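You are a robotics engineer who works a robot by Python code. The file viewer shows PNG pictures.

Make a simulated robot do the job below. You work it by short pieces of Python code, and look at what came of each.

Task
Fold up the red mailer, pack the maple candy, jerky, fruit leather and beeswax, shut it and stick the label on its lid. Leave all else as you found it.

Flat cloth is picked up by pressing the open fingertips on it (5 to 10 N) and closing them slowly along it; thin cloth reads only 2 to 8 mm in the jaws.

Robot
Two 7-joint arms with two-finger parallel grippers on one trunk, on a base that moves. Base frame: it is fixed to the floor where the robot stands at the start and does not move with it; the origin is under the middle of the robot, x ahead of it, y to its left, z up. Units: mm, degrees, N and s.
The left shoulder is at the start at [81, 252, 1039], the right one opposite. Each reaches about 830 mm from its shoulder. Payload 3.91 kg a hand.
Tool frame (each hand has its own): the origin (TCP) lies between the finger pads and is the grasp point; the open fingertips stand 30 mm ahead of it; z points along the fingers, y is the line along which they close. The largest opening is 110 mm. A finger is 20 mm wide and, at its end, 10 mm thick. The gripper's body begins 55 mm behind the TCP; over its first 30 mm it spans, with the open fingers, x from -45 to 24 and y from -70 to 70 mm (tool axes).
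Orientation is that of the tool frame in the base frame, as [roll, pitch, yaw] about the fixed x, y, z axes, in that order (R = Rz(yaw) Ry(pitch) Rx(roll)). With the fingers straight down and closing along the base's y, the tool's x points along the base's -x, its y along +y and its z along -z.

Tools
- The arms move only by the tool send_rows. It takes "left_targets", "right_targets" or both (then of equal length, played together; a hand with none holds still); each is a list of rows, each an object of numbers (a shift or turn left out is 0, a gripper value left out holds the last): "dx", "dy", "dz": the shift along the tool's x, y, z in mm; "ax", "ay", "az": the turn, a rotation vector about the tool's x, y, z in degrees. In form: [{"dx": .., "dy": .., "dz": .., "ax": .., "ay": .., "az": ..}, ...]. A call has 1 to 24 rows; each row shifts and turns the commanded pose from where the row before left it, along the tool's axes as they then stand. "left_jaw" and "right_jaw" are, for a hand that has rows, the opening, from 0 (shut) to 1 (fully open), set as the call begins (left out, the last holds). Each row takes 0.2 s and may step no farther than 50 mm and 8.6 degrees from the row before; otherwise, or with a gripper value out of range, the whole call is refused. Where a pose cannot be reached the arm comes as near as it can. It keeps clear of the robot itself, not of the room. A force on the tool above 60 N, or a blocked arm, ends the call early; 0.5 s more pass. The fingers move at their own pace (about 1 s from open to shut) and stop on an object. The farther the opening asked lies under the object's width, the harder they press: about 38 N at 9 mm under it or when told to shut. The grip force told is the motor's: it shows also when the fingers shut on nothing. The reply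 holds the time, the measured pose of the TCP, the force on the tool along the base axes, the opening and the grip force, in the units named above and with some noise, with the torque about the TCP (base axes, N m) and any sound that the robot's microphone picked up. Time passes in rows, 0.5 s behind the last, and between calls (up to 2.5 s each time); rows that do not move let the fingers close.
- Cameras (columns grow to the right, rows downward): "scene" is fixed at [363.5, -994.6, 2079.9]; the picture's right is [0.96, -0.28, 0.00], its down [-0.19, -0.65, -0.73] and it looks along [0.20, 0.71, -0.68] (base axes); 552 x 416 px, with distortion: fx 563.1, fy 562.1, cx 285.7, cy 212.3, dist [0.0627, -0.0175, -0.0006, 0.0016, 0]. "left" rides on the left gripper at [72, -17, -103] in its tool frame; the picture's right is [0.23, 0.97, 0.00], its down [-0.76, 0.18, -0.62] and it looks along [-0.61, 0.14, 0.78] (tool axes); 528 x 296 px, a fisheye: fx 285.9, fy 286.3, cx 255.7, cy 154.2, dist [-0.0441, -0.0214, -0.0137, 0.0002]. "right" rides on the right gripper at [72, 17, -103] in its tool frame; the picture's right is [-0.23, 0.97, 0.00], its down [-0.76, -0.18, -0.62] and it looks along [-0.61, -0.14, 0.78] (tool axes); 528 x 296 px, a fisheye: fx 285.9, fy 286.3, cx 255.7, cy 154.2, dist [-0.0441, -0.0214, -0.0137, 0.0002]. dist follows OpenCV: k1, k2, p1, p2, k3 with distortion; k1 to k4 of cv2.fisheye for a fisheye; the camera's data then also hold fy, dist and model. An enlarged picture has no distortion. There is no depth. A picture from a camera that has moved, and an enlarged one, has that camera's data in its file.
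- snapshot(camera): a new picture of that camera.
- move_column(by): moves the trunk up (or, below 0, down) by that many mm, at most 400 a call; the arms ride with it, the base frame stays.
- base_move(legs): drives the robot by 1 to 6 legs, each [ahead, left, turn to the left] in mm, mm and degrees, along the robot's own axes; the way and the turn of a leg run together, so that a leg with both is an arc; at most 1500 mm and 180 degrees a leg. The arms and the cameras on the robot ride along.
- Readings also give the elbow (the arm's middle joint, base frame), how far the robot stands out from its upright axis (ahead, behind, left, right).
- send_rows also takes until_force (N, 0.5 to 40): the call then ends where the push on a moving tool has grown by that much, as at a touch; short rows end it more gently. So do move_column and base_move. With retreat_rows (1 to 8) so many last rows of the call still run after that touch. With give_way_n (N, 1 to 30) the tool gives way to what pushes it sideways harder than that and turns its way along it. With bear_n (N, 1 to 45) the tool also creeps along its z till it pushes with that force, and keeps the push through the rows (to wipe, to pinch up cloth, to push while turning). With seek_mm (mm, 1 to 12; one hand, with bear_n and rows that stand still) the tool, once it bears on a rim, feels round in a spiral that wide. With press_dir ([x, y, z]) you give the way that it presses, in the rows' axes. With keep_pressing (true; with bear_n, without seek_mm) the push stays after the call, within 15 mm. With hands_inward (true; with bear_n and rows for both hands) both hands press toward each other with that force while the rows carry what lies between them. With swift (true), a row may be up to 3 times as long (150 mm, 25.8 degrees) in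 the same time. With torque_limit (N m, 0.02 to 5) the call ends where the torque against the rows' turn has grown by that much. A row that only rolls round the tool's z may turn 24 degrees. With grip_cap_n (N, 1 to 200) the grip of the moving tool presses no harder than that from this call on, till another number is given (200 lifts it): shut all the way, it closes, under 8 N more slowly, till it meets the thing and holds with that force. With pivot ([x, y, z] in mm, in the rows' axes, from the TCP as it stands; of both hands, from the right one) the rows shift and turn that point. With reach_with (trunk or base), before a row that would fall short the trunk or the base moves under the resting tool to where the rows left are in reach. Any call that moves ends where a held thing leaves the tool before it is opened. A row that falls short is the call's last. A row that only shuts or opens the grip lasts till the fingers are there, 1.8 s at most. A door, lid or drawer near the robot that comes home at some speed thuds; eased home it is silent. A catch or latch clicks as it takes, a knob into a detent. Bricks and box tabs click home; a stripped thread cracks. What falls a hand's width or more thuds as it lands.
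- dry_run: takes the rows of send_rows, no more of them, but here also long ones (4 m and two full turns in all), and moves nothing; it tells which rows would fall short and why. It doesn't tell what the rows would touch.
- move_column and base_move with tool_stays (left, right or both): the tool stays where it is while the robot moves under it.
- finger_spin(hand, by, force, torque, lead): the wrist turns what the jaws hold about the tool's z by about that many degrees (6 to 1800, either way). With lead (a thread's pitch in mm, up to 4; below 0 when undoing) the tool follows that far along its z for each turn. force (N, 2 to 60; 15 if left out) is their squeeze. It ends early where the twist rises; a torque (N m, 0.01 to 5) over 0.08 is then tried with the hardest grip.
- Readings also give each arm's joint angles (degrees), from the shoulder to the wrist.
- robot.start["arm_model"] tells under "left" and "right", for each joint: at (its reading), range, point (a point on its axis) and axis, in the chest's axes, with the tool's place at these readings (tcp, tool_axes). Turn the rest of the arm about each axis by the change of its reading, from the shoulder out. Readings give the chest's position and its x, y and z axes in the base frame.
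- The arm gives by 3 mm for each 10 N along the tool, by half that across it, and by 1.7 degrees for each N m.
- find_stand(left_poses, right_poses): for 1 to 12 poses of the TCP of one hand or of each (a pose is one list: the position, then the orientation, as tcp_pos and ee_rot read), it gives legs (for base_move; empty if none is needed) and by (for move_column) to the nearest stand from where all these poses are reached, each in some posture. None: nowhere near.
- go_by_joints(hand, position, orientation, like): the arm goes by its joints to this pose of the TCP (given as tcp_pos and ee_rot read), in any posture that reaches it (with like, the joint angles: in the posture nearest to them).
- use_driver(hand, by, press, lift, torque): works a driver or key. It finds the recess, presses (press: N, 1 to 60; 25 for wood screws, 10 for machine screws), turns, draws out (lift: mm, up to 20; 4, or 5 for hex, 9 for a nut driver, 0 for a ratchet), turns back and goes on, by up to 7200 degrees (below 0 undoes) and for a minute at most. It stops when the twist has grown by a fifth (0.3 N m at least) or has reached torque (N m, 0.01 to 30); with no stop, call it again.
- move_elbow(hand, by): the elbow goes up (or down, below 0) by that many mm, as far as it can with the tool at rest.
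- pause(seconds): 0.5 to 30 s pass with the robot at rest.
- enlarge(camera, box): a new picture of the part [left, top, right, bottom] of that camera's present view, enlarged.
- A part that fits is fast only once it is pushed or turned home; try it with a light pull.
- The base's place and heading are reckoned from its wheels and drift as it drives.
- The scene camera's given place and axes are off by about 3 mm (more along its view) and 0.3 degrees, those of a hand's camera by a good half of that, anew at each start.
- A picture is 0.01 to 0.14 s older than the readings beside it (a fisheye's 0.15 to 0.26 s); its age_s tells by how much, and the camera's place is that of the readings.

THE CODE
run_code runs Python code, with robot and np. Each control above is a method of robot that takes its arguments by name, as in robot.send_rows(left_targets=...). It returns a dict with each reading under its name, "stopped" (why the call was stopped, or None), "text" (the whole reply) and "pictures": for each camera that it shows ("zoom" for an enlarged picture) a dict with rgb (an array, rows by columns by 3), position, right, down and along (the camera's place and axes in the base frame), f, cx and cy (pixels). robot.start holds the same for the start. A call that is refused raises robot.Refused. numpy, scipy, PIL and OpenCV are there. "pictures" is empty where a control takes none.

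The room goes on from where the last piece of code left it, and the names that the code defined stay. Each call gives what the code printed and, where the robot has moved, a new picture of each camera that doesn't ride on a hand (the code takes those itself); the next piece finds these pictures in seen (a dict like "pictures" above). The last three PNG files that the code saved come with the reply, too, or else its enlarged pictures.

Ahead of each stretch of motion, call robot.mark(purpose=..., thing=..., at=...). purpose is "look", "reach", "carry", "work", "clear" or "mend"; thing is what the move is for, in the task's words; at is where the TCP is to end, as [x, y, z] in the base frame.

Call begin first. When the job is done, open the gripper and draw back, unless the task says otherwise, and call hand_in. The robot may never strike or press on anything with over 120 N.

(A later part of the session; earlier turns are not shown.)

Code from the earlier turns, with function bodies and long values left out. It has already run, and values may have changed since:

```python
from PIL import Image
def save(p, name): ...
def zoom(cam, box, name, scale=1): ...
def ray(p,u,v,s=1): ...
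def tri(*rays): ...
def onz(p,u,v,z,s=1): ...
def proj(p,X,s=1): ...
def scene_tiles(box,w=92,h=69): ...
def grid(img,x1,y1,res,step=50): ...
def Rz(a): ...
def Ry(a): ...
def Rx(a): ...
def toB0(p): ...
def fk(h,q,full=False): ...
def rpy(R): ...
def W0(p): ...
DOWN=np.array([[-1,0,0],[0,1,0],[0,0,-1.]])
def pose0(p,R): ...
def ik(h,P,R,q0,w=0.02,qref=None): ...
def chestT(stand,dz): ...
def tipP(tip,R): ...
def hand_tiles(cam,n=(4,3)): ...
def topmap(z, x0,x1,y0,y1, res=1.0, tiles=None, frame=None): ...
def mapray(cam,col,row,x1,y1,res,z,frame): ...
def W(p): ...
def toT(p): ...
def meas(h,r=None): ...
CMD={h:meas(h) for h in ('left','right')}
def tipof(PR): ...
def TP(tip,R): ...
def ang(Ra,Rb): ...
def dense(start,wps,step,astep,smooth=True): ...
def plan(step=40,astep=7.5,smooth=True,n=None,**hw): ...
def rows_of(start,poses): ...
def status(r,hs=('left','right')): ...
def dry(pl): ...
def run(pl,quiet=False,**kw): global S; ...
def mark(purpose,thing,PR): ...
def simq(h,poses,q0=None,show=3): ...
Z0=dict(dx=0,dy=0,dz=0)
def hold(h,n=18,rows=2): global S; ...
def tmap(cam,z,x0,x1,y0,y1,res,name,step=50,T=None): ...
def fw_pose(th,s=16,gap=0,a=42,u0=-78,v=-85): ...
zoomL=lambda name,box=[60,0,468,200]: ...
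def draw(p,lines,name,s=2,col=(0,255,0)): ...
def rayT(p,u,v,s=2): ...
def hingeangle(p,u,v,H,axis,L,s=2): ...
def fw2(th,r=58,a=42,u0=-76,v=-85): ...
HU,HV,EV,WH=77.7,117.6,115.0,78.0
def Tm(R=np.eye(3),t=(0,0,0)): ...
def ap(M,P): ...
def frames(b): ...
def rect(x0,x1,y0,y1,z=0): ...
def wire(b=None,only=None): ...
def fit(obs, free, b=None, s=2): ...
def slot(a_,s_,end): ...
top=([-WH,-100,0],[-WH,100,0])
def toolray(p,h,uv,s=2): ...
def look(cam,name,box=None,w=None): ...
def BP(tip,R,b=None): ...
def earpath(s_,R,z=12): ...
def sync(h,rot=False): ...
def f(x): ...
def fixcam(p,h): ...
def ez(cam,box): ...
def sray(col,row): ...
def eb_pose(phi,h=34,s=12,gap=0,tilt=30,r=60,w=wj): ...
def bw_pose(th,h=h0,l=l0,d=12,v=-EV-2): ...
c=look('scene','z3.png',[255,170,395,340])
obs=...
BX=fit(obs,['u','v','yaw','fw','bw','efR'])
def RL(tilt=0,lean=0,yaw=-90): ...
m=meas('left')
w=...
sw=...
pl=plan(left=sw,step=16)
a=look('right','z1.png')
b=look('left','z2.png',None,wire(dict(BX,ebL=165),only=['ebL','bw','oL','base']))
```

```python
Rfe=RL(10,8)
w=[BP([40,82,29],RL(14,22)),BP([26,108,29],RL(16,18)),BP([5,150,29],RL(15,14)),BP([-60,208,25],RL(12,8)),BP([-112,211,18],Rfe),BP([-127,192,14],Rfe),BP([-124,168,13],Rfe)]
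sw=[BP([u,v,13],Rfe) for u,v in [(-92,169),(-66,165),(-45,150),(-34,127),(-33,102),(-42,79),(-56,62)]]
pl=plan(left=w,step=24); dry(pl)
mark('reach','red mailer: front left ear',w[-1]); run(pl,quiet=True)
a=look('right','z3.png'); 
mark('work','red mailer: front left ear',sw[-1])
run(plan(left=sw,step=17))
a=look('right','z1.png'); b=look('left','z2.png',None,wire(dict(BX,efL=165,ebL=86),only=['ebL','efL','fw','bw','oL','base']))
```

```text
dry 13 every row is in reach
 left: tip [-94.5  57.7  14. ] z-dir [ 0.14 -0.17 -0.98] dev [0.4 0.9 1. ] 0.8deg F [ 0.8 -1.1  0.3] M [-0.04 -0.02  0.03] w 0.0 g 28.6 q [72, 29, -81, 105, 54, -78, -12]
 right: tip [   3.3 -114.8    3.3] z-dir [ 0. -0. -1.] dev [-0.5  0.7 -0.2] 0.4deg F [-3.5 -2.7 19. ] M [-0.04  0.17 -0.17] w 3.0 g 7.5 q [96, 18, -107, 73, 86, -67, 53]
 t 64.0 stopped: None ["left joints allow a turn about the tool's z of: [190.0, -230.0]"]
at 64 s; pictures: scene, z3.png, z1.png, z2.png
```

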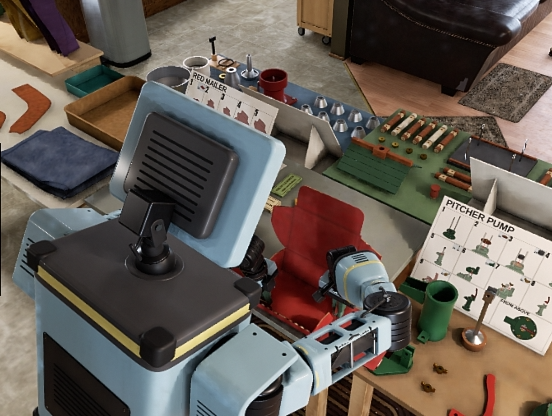

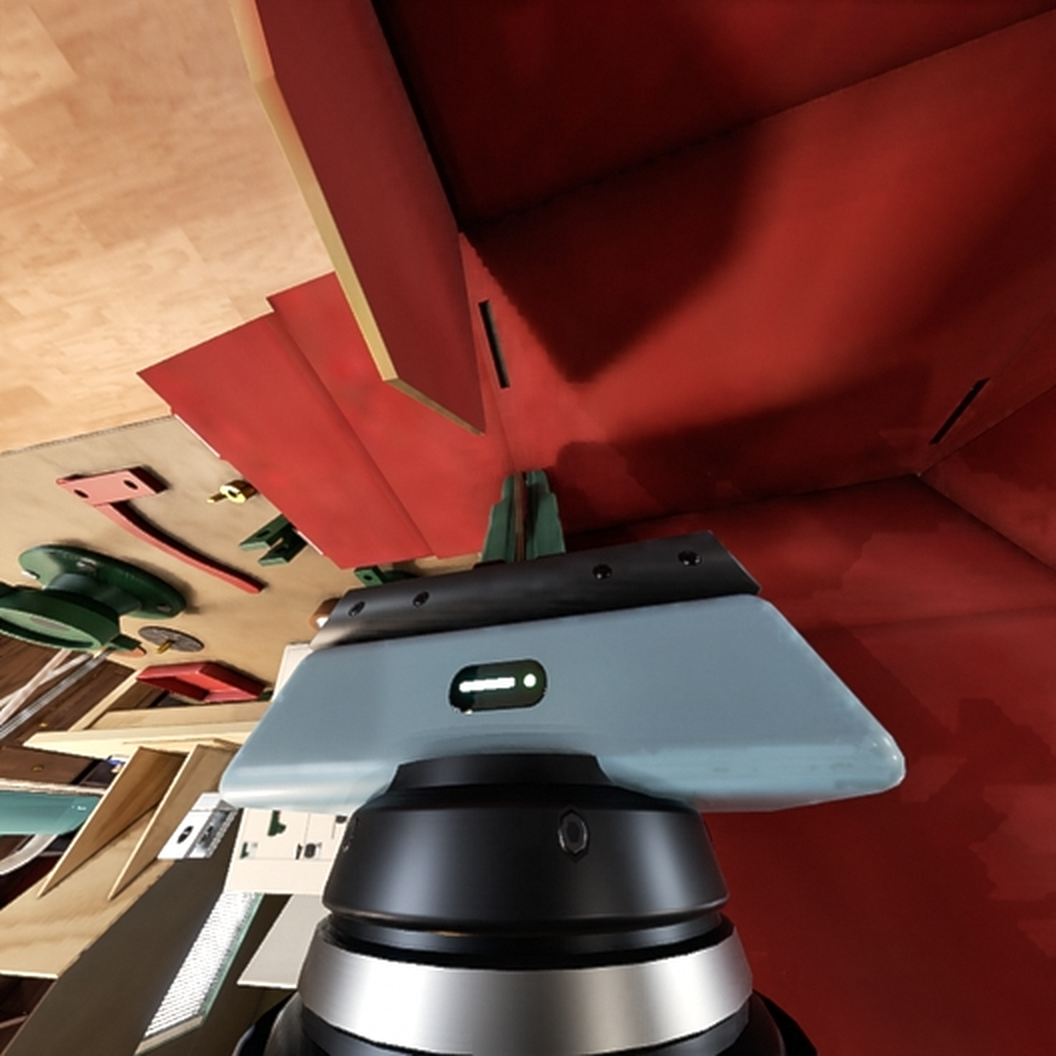

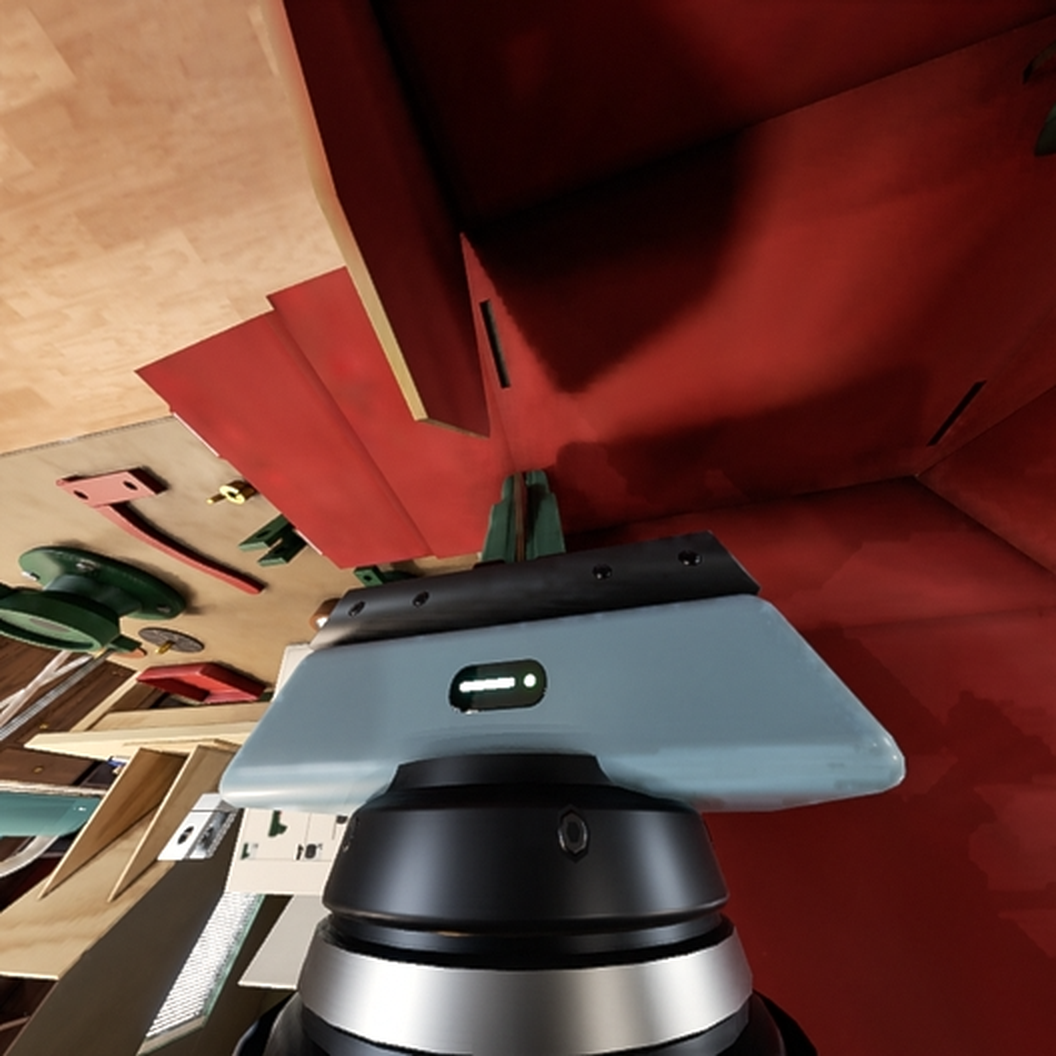

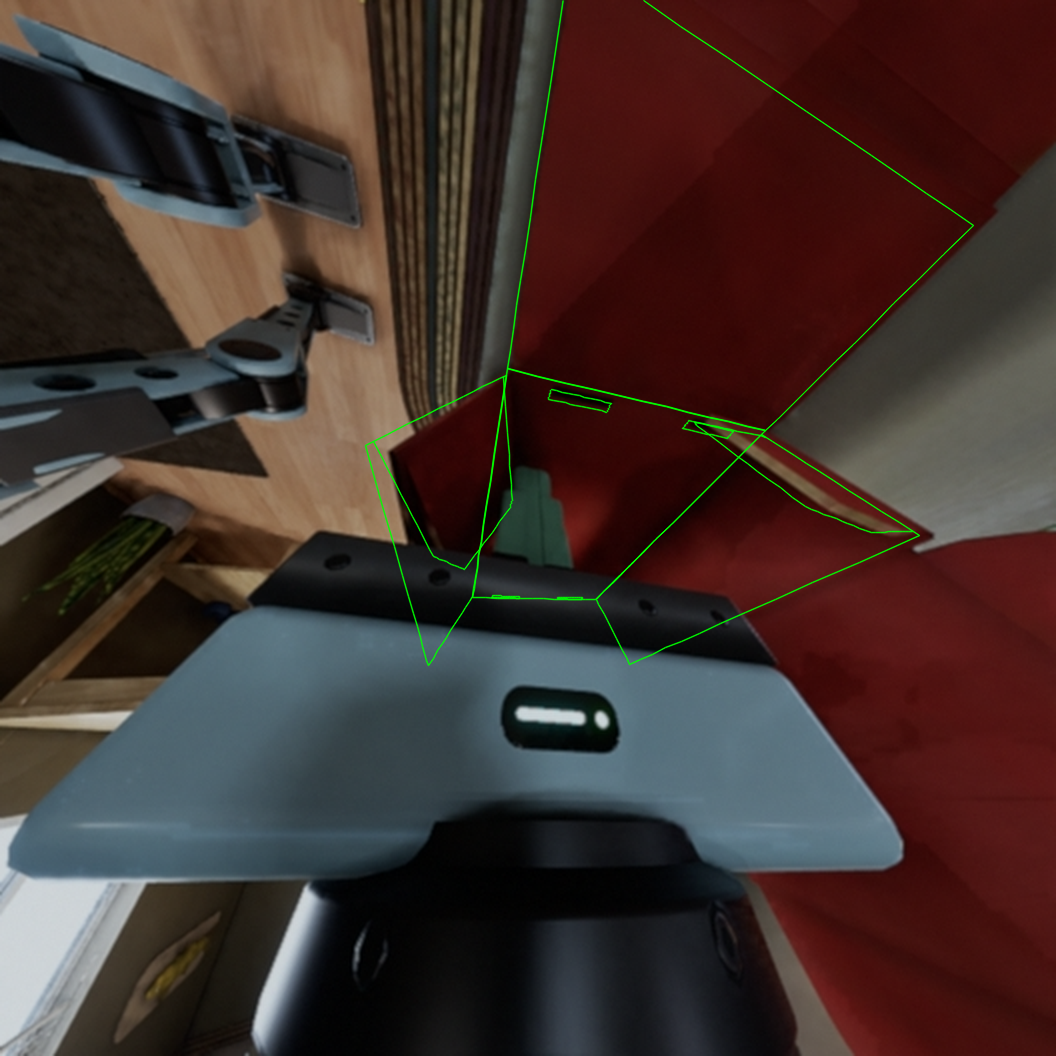

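```python
Rb=RL(0,0)
w=[BP([-42,80,15],Rfe),BP([-33,106,24],RL(10,6)),BP([-28,135,48],RL(8,3)),BP([-14,134,92],RL(3,0)),BP([-6,119,102],Rb)]
mark('reach','red mailer: tops of the left ears',w[-1])
pl=plan(left=w[:3],step=20); run(pl,quiet=True)
pl=plan(left=w[3:],step=16); pl['left']+=[pl['left'][-1]]; run(pl,left_jaw=63/110)
a=look('right','z1.png'); b=look('left','z2.png',[100,20,430,200])
```

```text
left: tip [-46.6 118.3 104.5] z-dir [-0.01 -0.   -1.  ] dev [1.3 2.1 2.5] 0.7deg F [-0.5 -0.4 -0.6] M [0.01 0.   0.05] w 62.8 g 0.1 q [86, 30, -77, 97, 73, -94, -22]
 right: tip [   3.4 -114.7    3.3] z-dir [ 0. -0. -1.] dev [-0.4  0.8 -0.2] 0.4deg F [-4.1 -3.6 19. ] M [-0.09  0.18 -0.15] w 3.0 g 7.5 q [96, 18, -107, 73, 86, -67, 53]
 t 66.9 stopped: None ["left joints allow a turn about the tool's z of: [150.0, -200.0]"]
at 67 s; pictures: scene, z1.png, z2.png
```

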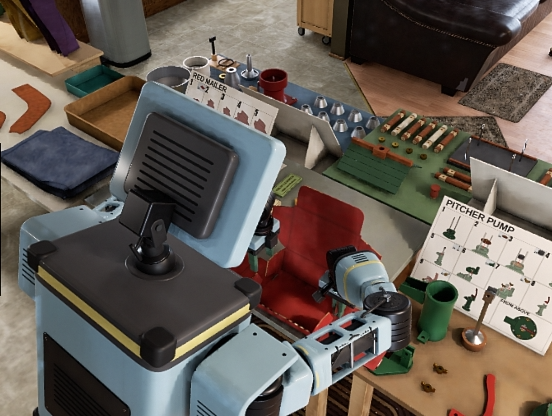

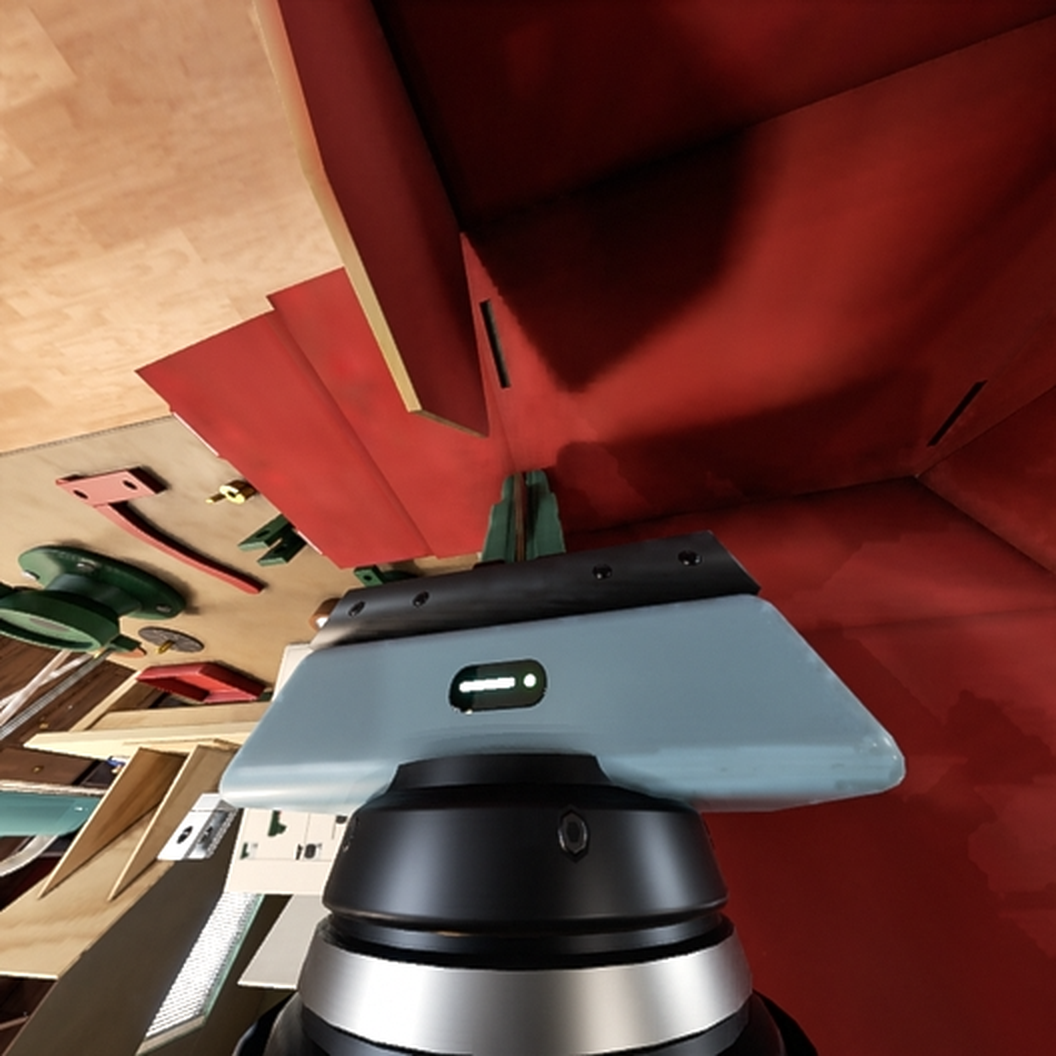

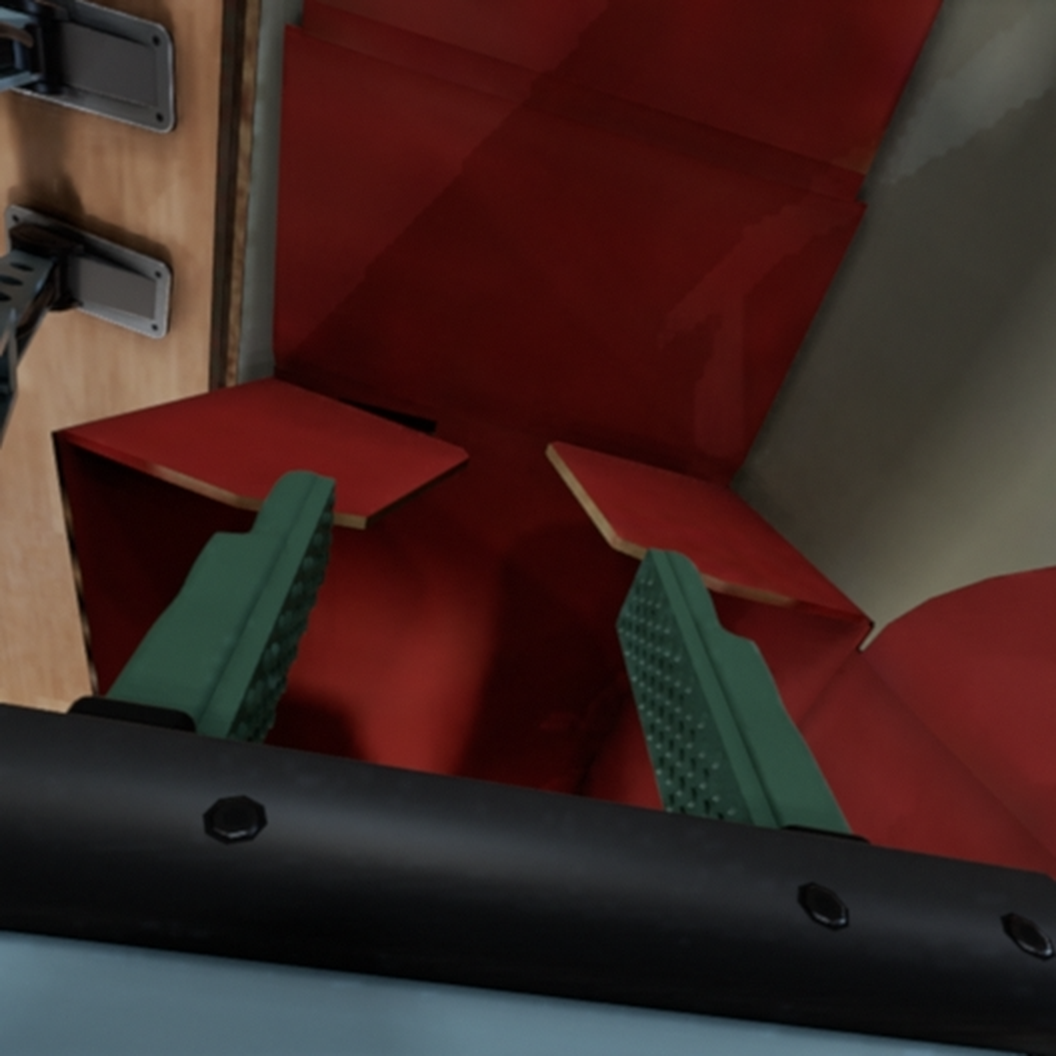

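```python
obs=[(b,'oL',[-HU,79.2,1.25],(286,26)),(b,'oL',[HU,79.2,1.25],(864,206)),(b,'base',[-HU,EV+1,1],(275,375)),(b,'base',[HU,EV+1,1],(731,487)),
(b,'fw',[-WH,EV,0],(55,433)),(b,'efL',[-59,72,0],(365,523)),(b,'efL',[-6,72,0],(467,458)),(b,'efL',[-72.5,47,0],(243,503)),
(b,'bw',[WH,EV,0],(872,624)),(b,'ebL',[59,72,0],(615,545)),(b,'ebL',[6,72,0],(548,452)),(b,'ebL',([75.5,0,0],[72.5,47,0]),(760,596)),
(a,'efR',[-59,-72,0],(416,411)),(a,'efR',[-6,-72,0],(487,435)),(a,'efR',[-72.5,-47,0],(308,175)),(a,'base',slot(-1,-1,56),(485,301)),(a,'base',slot(-1,-1,24),(505,387))]
BX.update(efL=85,ebL=83)
BX=fit(obs,['u','v','yaw','fw','bw','efR','efL','ebL'])
F=frames(dict(BX,u=0,v=0,yaw=0))
for k,s_ in (('efL',-1),('ebL',1)): print(k,ap(F[k],[[s_*59,72,0],[s_*66,59,0],[s_*72.5,47,0]]).round(1))
def inB(p): return (Rz(-BX['yaw'])@(np.array(p)-[BX['u'],BX['v'],0])).round(1)
print(inB(tipof(meas('left'))),inB(tipof(meas('right'))))
draw(b,wire(only=['ebL','efL','fw','bw','oL','base']),'z2.png')
```

```text
{'u': -33.0, 'v': -3.2, 'yaw': 2.0, 'fw': 66.5, 'bw': 74.0, 'efR': 87.0, 'efL': 90.9, 'ebL': 86.2} rms 0.95
efL [[-35.2 113.9  84. ]
 [-49.9 114.1  85.3]
 [-63.5 114.3  86.5]]
ebL [[ 24.9 119.8  77.8]
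 [ 39.3 118.9  80.9]
 [ 52.6 118.1  83.9]]
[ -9.3 121.9 104.5] [  32.4 -112.8    3.3]
at 67 s; pictures: z2.png
```

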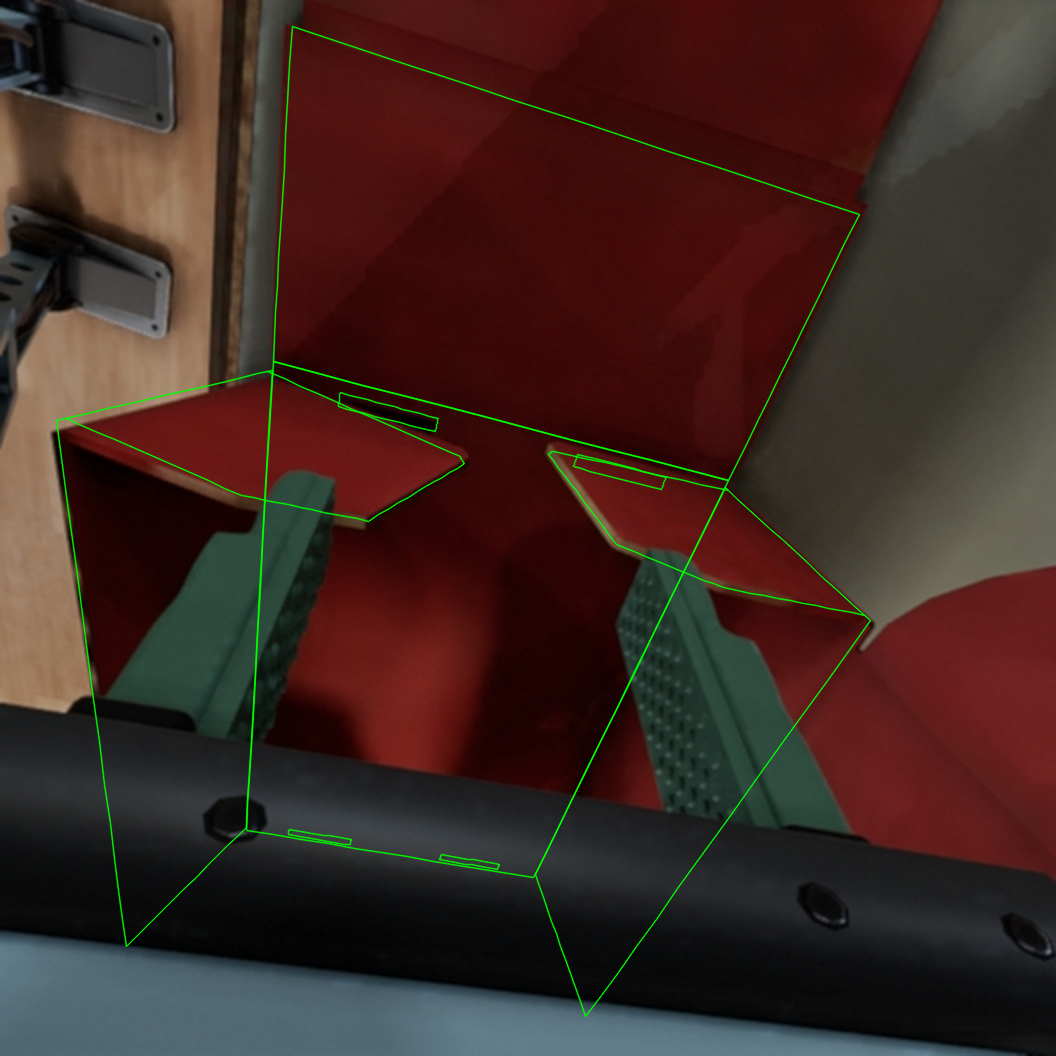

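```python
BX['u']-=0.7
sync('left',True)
w=[BP([-12,116.5,92],Rb),BP([-11,116.5,83],Rb),BP([-1,116.5,77.5],Rb),BP([0,116.5,74.5],Rb)]
mark('work','red mailer: press the left ears',w[-1])
pl=plan(left=w,step=5); pl['left']+=[pl['left'][-1]]; run(pl,until_force=22)
b=look('left','z2.png',[100,20,430,200],wire(dict(BX,fw=74),only=['ebL','efL','fw','bw','oL','base']))
```

```text
left: tip [-39.2 113.8  84.1] z-dir [-0.01 -0.   -1.  ] dev [-1.2  0.5  9.6] 0.3deg F [-1.3  0.3  4. ] M [ 0.02  0.11 -0.01] w 62.3 g 0.0 q [84, 28, -78, 94, 71, -92, -24]
 right: tip [   3.3 -114.7    3.3] z-dir [-0. -0. -1.] dev [-0.4  0.8 -0.2] 0.4deg F [-2.8 -3.1 17.3] M [-0.08  0.13 -0.18] w 3.0 g 7.4 q [96, 18, -107, 72, 86, -67, 53]
 t 69.4 stopped: stopped in row 9 (left hand): the force on the tool changed by as much as was asked; the commanded pose now lies on the row's line, as far along as the tool got ["left joints allow a turn about the tool's z of: [150.0, -210.0]", "stopped in row 9 (left hand): the force on the tool changed by as much as was asked; the commanded pose now lies on the row's line, as far along as the tool got"]
at 69 s; pictures: scene, z2.png
```

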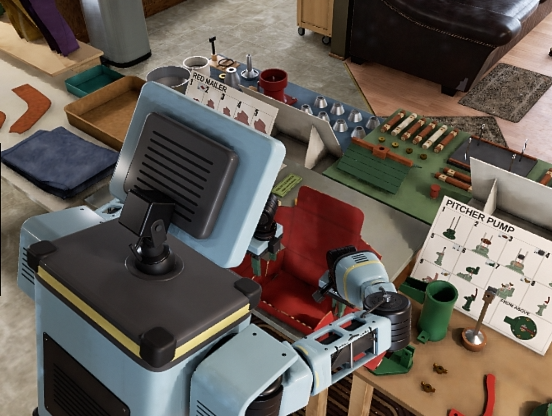

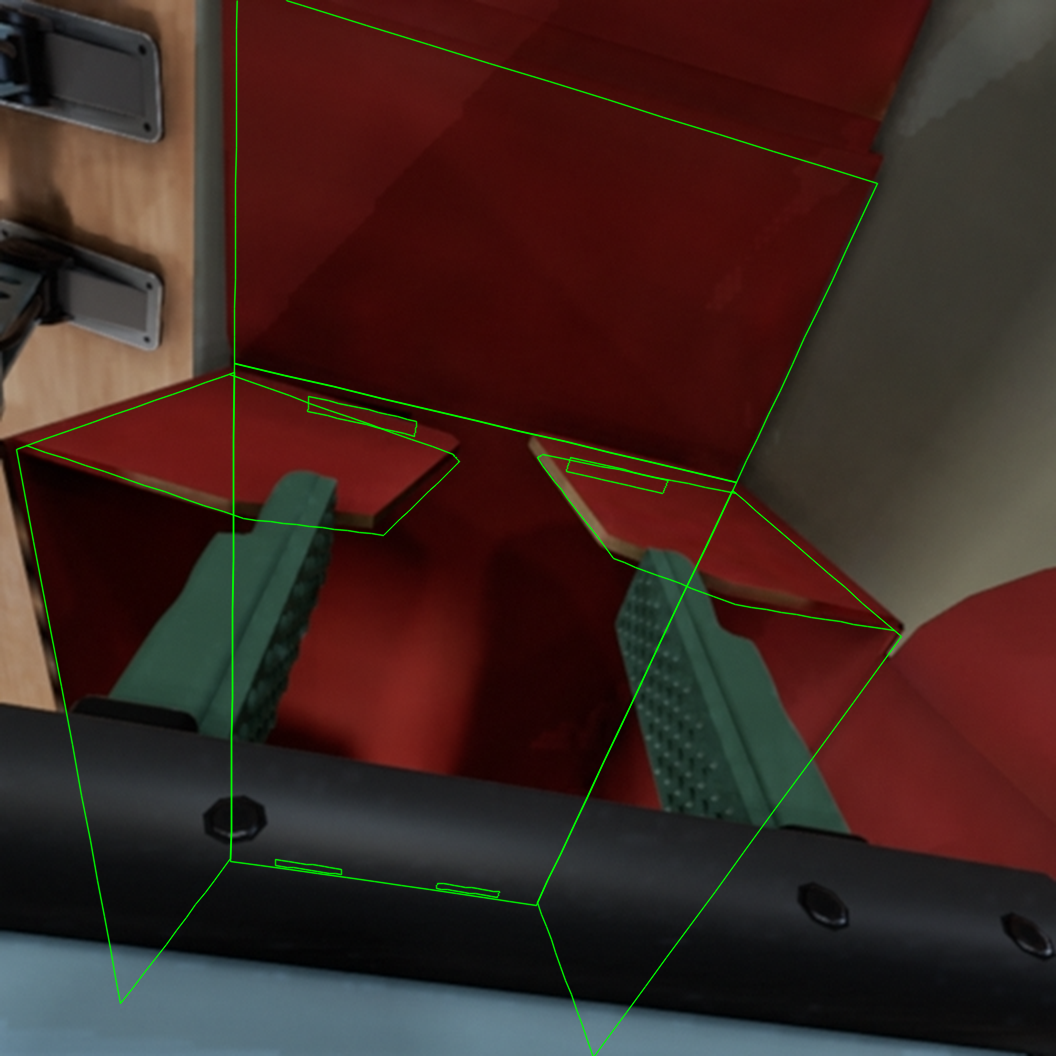

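```python
b2=look('left','z1.png',[190,60,350,150])
obs=[(b,'oL',[HU,79.2,1.25],(882,157)),(b,'base',[-HU,EV+1,1],(233,365)),(b,'base',[HU,EV+1,1],(737,484)),(b,'base',slot(-1,1,24),(417,420)),
(b,'efL',[-59,72,0],(374,521)),(b,'efL',[-6,72,0],(458,442)),(b,'efL',[-72.5,47,0],(228,508)),
(b,'bw',[WH,EV,0],(903,626)),(b,'ebL',[59,72,0],(608,544)),(b,'ebL',[6,72,0],(532,441)),(b,'ebL',([75.5,0,0],[72.5,47,0]),(760,596))]
B2=fit(obs,['u','v','z','fw','bw','efL','ebL'])
F=frames(B2); P,R=meas('left')
for k,s_ in (('efL',-1),('ebL',1)): print(k,((ap(F[k],[[s_*59,72,0],[s_*66,59,0],[s_*72.5,47,0]])-P)@R).round(1).tolist())
```

```text
{'u': -34.6, 'v': -0.3, 'z': 1.2, 'fw': 73.0, 'bw': 75.3, 'efL': 89.6, 'ebL': 85.7} rms 0.76
efL [[1.3, -25.6, 34.3], [1.2, -40.1, 31.5], [1.1, -53.5, 28.9]]
ebL [[6.2, 23.8, 36.2], [5.2, 38.1, 32.7], [4.3, 51.3, 29.4]]
at 69 s; pictures: z1.png
```

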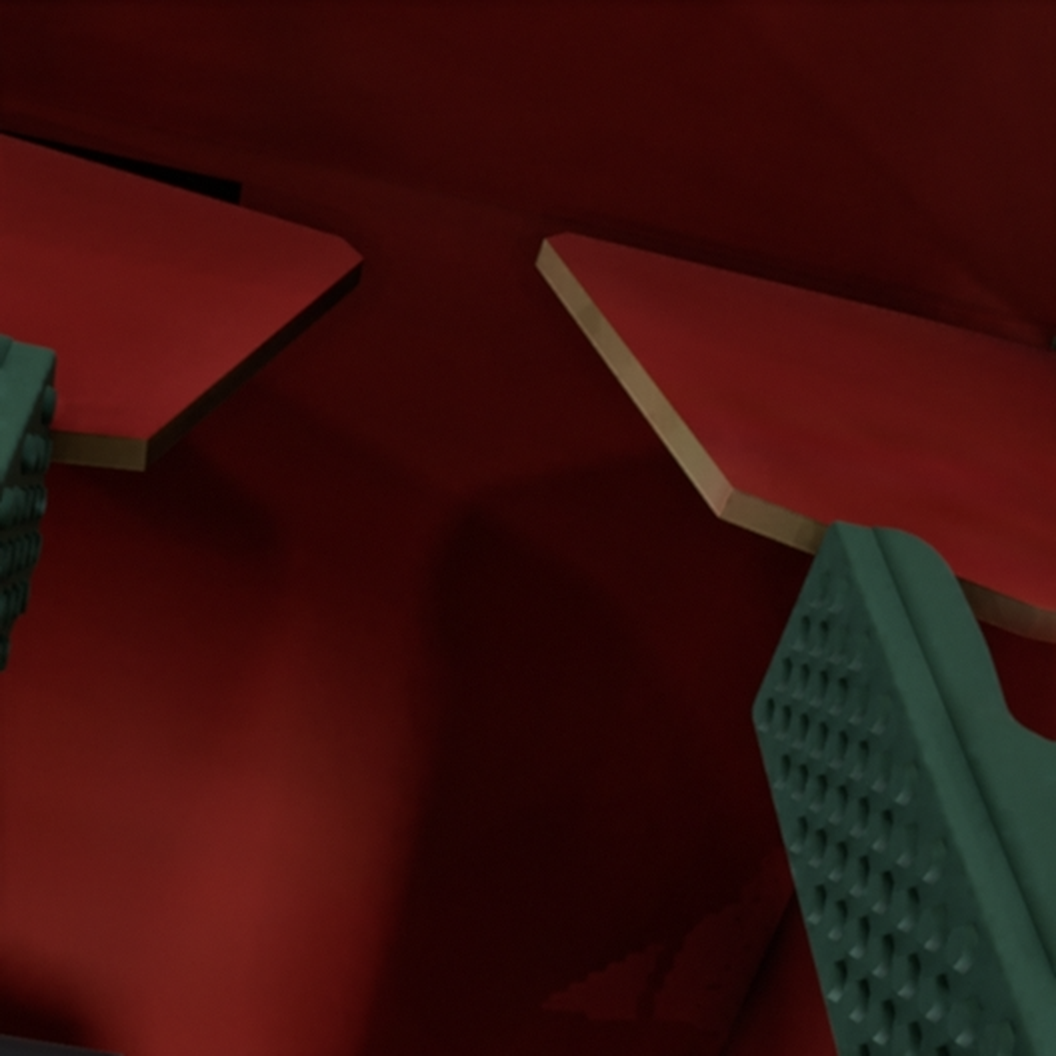

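```python
BX.update(u=-34.2,v=-1.5)
sync('left')
mark('work','red mailer: draw the walls upright',BP([0,113,68],Rb))
def shiftL(d): return (CMD['left'][0]+Rz(BX['yaw'])@np.array(d,float),CMD['left'][1])
run(plan(left=[shiftL([0,0,-3.5])],n=2),quiet=True)
S=robot.send_rows(right_targets=[Z0],right_jaw=14/110,grip_cap_n=200); status(S)
run(plan(left=[shiftL([0,-1.5,-5])],n=1),left_jaw=47/110)
run(plan(left=[shiftL([0,-1.5,-6.5])],n=1),left_jaw=31/110)
b=look('left','z2.png',[100,20,430,200],wire(dict(BX,fw=87,bw=87,ebL=89,efL=93),only=['ebL','efL','fw','bw','oL','base'])); a=look('right','z1.png')
```

```text
left: tip [-38.9 111.7  83.9] z-dir [ 0.  0. -1.] dev [-0.  -2.1  3.3] 0.5deg F [ 0.9  0.1 11.5] M [ 0.06 -0.07  0.02] w 62.3 g 0.1 q [84, 28, -78, 94, 70, -92, -24]
 right: tip [   4.  -117.4    4.3] z-dir [ 0. -0. -1.] dev [ 0.1 -1.8  0.8] 0.2deg F [-1.9 -6.3 20.5] M [-0.12  0.15  0.14] w 14.0 g 0.0 q [96, 18, -107, 72, 85, -67, 53]
 t 70.7 stopped: None ["right joints allow a turn about the tool's z of: [120.0, -220.0]"]
 left: tip [-38.6 110.8  79.7] z-dir [ 0.  0. -1.] dev [ 0.3 -1.6  4.1] 0.5deg F [-0.2  1.3 13.3] M [ 0.13 -0.14  0.06] w 46.9 g 0.0 q [84, 28, -78, 93, 70, -92, -24]
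 right: tip [   4.  -117.1    4.3] z-dir [ 0. -0. -1.] dev [ 0.1 -1.5  0.8] 0.2deg F [-1.5 -7.3 19.7] M [-0.1   0.15  0.01] w 13.7 g 0.1 q [96, 18, -107, 72, 85, -67, 53]
 t 71.4 stopped: None ["left joints allow a turn about the tool's z of: [150.0, -210.0]"]
 left: tip [-37.6 108.2  74.8] z-dir [ 0. -0. -1.] dev [ 1.2 -2.5  5.7] 0.5deg F [-0.1  0.8 14.5] M [ 0.09 -0.13  0.03] w 30.1 g 0.2 q [84, 28, -79, 93, 69, -91, -24]
 right: tip [   4.  -117.1    4.3] z-dir [ 0. -0. -1.] dev [ 0.1 -1.5  0.8] 0.2deg F [-2.3 -6.6 20.2] M [-0.07  0.15  0.05] w 13.6 g 0.0 q [96, 18, -107, 72, 85, -67, 53]
 t 72.1 stopped: None ["left joints allow a turn about the tool's z of: [150.0, -210.0]"]
at 72 s; pictures: scene, z2.png, z1.png
```

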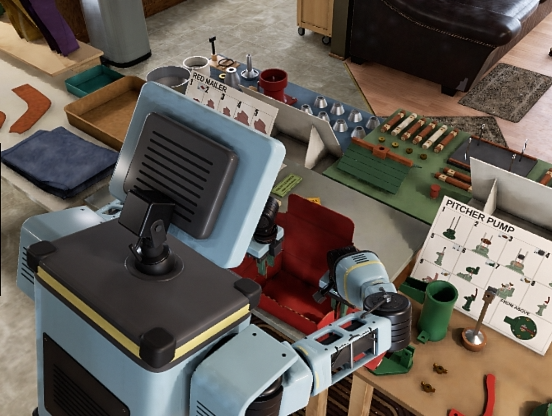

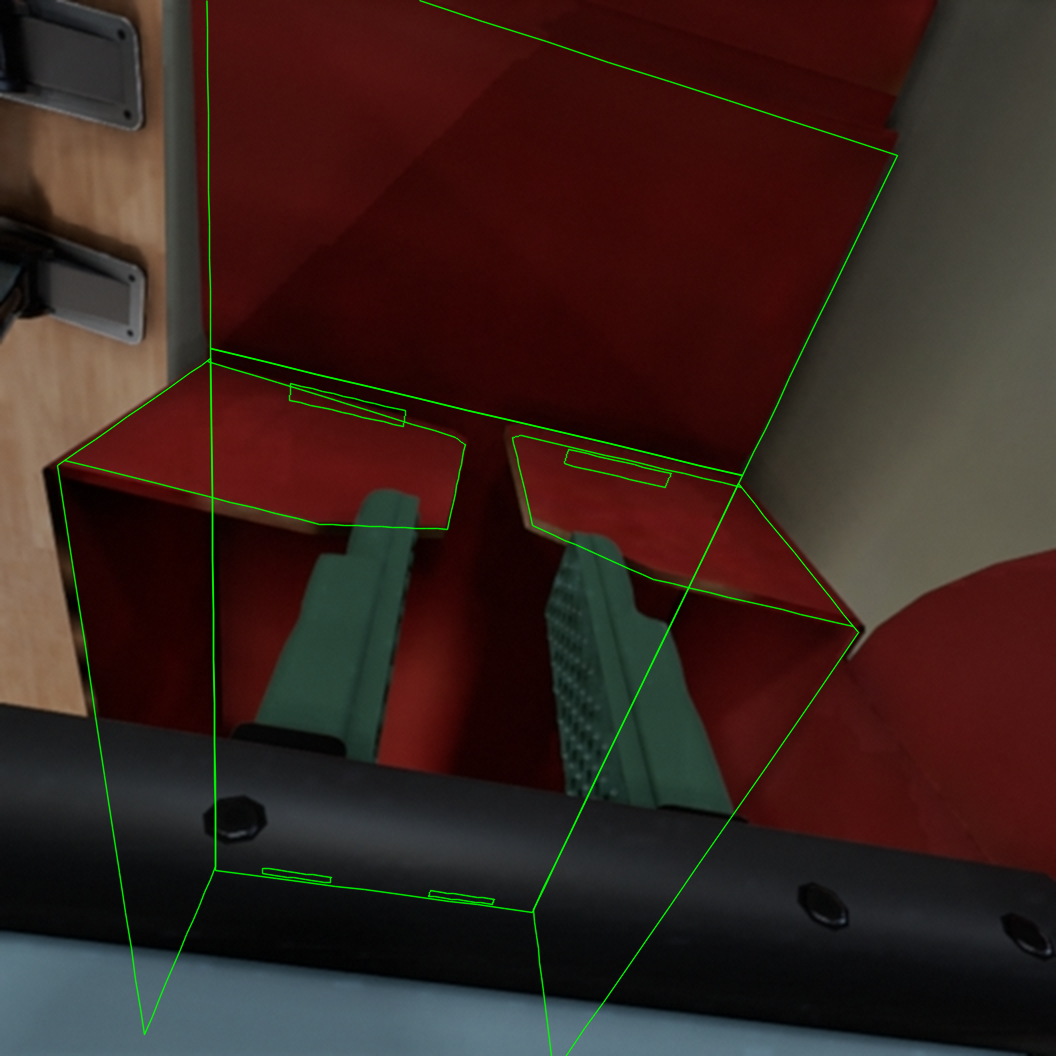

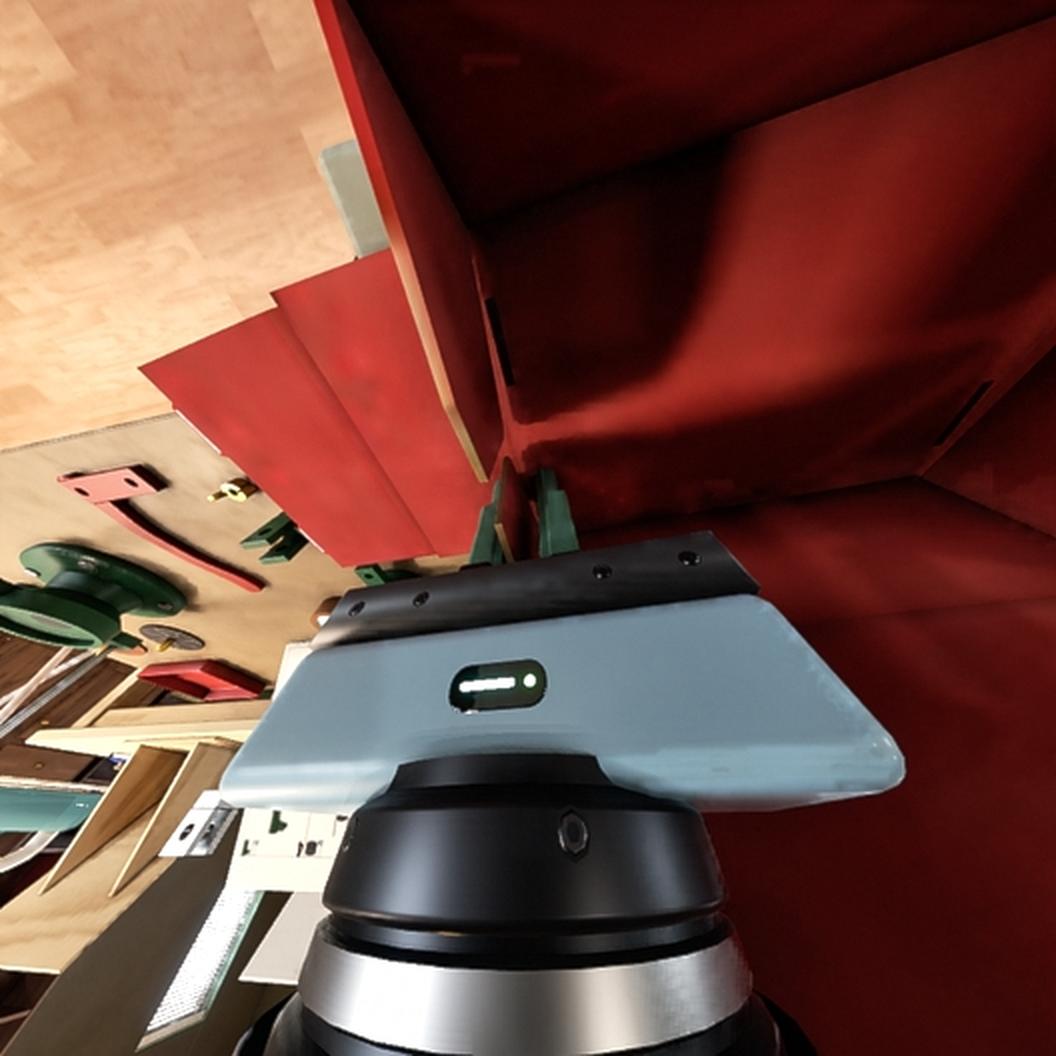

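```python
from scipy.optimize import minimize
from PIL import ImageDraw
# 2D: s = distance outward from box centre (=|v|), z up
def chain(a):
    p=[np.array([HV,1.25])]; A_=0
    for ai,L in zip(a,(79.2,6.3,77)):
        A_+=ai; p.append(p[-1]+L*np.array([np.cos(np.radians(A_)),np.sin(np.radians(A_))]))
    return np.array(p)
def axes2(tilt):
    t=np.radians(tilt); return np.array([-np.sin(t),-np.cos(t)]),np.array([-np.cos(t),np.sin(t)])  # along finger, toward inner/upper finger
def rects(c,tilt,w):
    zt,yt=axes2(tilt); out=[]
    for sg in (1,-1):
        out.append((c+sg*(w/2+5)*yt-15*zt,15,5)); out.append((c+sg*(w/2+6.7)*yt-57*zt,27,6.7))
    out.append((c-115*zt,30,70)); return out,zt,yt
def pen(a,c,tilt,w):
    p=chain(a); Q=np.concatenate([np.linspace(p[0],p[1],60),np.linspace(p[1],p[2],5),np.linspace(p[2],p[3],60)])
    rs,zt,yt=rects(c,tilt,w); e=0
    for o,hz,hy in rs:
        dz=np.abs((Q-o)@zt)-hz; dy=np.abs((Q-o)@yt)-hy
        sd=np.hypot(np.maximum(dz,0),np.maximum(dy,0))+np.minimum(np.maximum(dz,dy),0)-1.5
        e+=np.sum(np.minimum(sd,0)**2)
    return e+np.maximum(a[0]-90,0)**2*3
def simulate(keys,name='sim.png'):
    a=np.zeros(3); mx=np.zeros(3); im=Image.new('RGB',(1300,900),'white'); d=ImageDraw.Draw(im)
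    for i,(k0,k1) in enumerate(zip(keys[:-1],keys[1:])):
        for f in np.linspace(0,1,26)[1:]:
            k=np.array(k0)*(1-f)+np.array(k1)*f
            def E(x):
                r=0.5*mx; el=np.where(x>mx,(mx-r)**2+(x**2-mx**2)/2,(x-r)**2)
                return 1e-3*np.sum(el*[1.05,1,1])+pen(x,k[:2],k[2],k[3])
            a=minimize(E,a,method='SLSQP',bounds=[(x-8,x+8) for x in a]).x; mx=np.maximum(mx,a)
        print(i+1,np.round(k),a.round(0))
        ox,oy=(i%5)*260,(i//5)*300; X=lambda p:(ox+(p[0]-20)*0.72,oy+230-p[1]*0.72)
        d.line([X(p) for p in chain(a)],fill='red',width=2); d.line([X((20,0)),X((HV,0))],fill='red'); d.line([X((115,3)),X((115,76))],fill='orange')
        rs,zt,yt=rects(k[:2],k[2],k[3])
        for o,hz,hy in rs: d.polygon([X(o+s1*hz*zt+s2*hy*yt) for s1,s2 in((1,1),(1,-1),(-1,-1),(-1,1))],outline='green')
    im.save(name)
def byUpper(s,z,tilt,w):  # centre of the upper finger's tip
    zt,yt=axes2(tilt); c=np.array([s,z])-(w/2+5)*yt; return [c[0],c[1],tilt,w]
def byLower(s,z,tilt,w):  # pad edge of the lower finger's tip
    zt,yt=axes2(tilt); c=np.array([s,z])+(w/2)*yt; return [c[0],c[1],tilt,w]
wq=40
KEYS=[[277,-27,40,0],[268,5,42,0],[250,42,45,0],[222,72,50,0],[195,92,56,0],byUpper(184,96,62,wq),byLower(180,40,65,wq),byLower(156,52,65,wq),byLower(136,63,63,wq),byLower(121.5,66,58,wq),byLower(120.5,66,30,wq),byLower(119.8,64,0,wq),byLower(119.8,27,0,wq),byLower(119.8,27,0,24),byLower(119.8,27,0,10)]
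simulate(KEYS)
```

```text
1 [268.   5.  42.   0.] [7. 4. 4.]
2 [250.  42.  45.   0.] [16. 10. 10.]
3 [222.  72.  50.   0.] [9. 7. 7.]
4 [195.  92.  56.   0.] [9. 7. 7.]
5 [196.  74.  62.  40.] [9. 7. 7.]
6 [172.  58.  65.  40.] [5. 5. 5.]
7 [148.  70.  65.  40.] [9. 7. 6.]
8 [127.  81.  63.  40.] [9. 7. 6.]
9 [111.  83.  58.  40.] [9. 7. 6.]
10 [103.  76.  30.  40.] [9. 7. 6.]
11 [100.  64.   0.  40.] [9. 7. 6.]
12 [100.  27.   0.  40.] [9. 7. 6.]
13 [108.  27.   0.  24.] [9. 7. 6.]
14 [115.  27.   0.  10.] [9. 7. 6.]
at 72 s; pictures: sim.png
```

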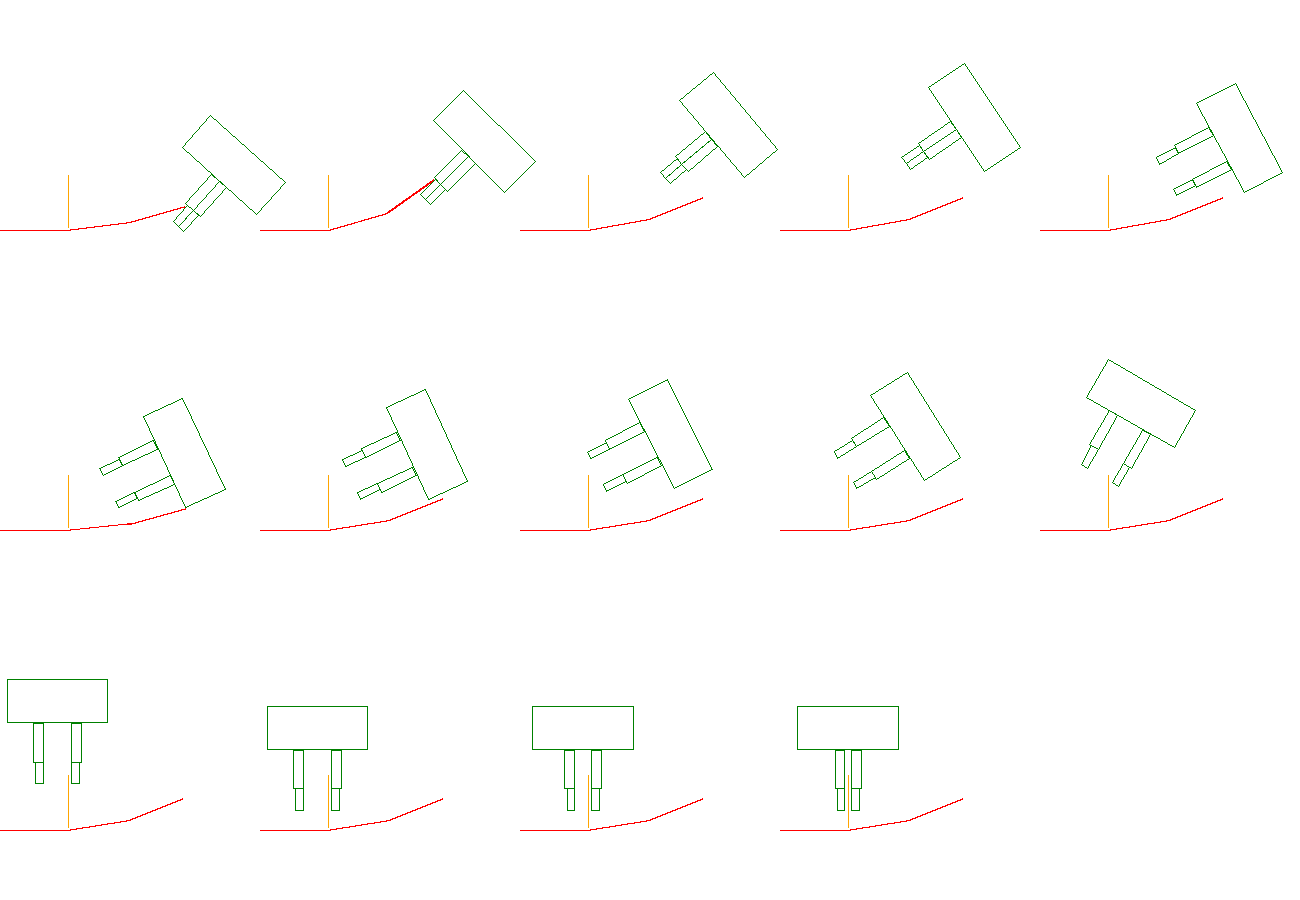

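```python
_pen=pen
def pen(a,c,tilt,w): return 40*_pen(a,c,tilt,w)
def natural(a0,r=60):
    a_=0.52*a0
    for _ in range(20): a_=1.05*a0*r/(r+80*np.cos(np.radians(2*a_)))
    return [a0,a_,a_]
for a0 in (10,20,30,40,44):
    aa=natural(a0,75 if a0<25 else 58); p=chain(aa); print(np.round(aa),p[1].round(0),p[3].round(0),(p[2]+(p[3]-p[2])*55/77).round(0))
KEYS=[[281,-22,40,0],[271,24,42,0],[250,62,46,0],[222,88,52,0],[196,102,58,0],byUpper(184,100,62,wq),byLower(176,42,65,wq),byLower(156,52,65,wq),byLower(136,63,63,wq),byLower(121.5,66,58,wq),byLower(120.5,66,30,wq),byLower(119.8,64,0,wq),byLower(119.8,27,0,wq),byLower(119.8,27,0,24),byLower(119.8,27,0,10)]
simulate(KEYS)
```

```text
[10.  5.  5.] [196.  15.] [274.  43.] [253.  36.]
[20. 11. 11.] [192.  28.] [256.  82.] [239.  68.]
[30. 14. 14.] [186.  41.] [231. 111.] [219.  92.]
[40. 21. 21.] [178.  52.] [193. 134.] [190. 112.]
[44. 24. 24.] [175.  56.] [174. 139.] [175. 117.]
1 [271.  24.  42.   0.] [10.  6.  5.]
2 [250.  62.  46.   0.] [5. 4. 3.]
3 [222.  88.  52.   0.] [5. 4. 3.]
4 [196. 102.  58.   0.] [5. 4. 3.]
5 [196.  78.  62.  40.] [5. 4. 3.]
6 [168.  60.  65.  40.] [5. 4. 3.]
7 [148.  70.  65.  40.] [5. 4. 3.]
8 [127.  81.  63.  40.] [5. 4. 3.]
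9 [111.  83.  58.  40.] [5. 4. 3.]
10 [103.  76.  30.  40.] [5. 4. 3.]
11 [100.  64.   0.  40.] [5. 4. 3.]
12 [100.  27.   0.  40.] [5. 4. 3.]
13 [108.  27.   0.  24.] [5. 4. 3.]
14 [115.  27.   0.  10.] [5. 4. 3.]
at 72 s; pictures: sim.png
```

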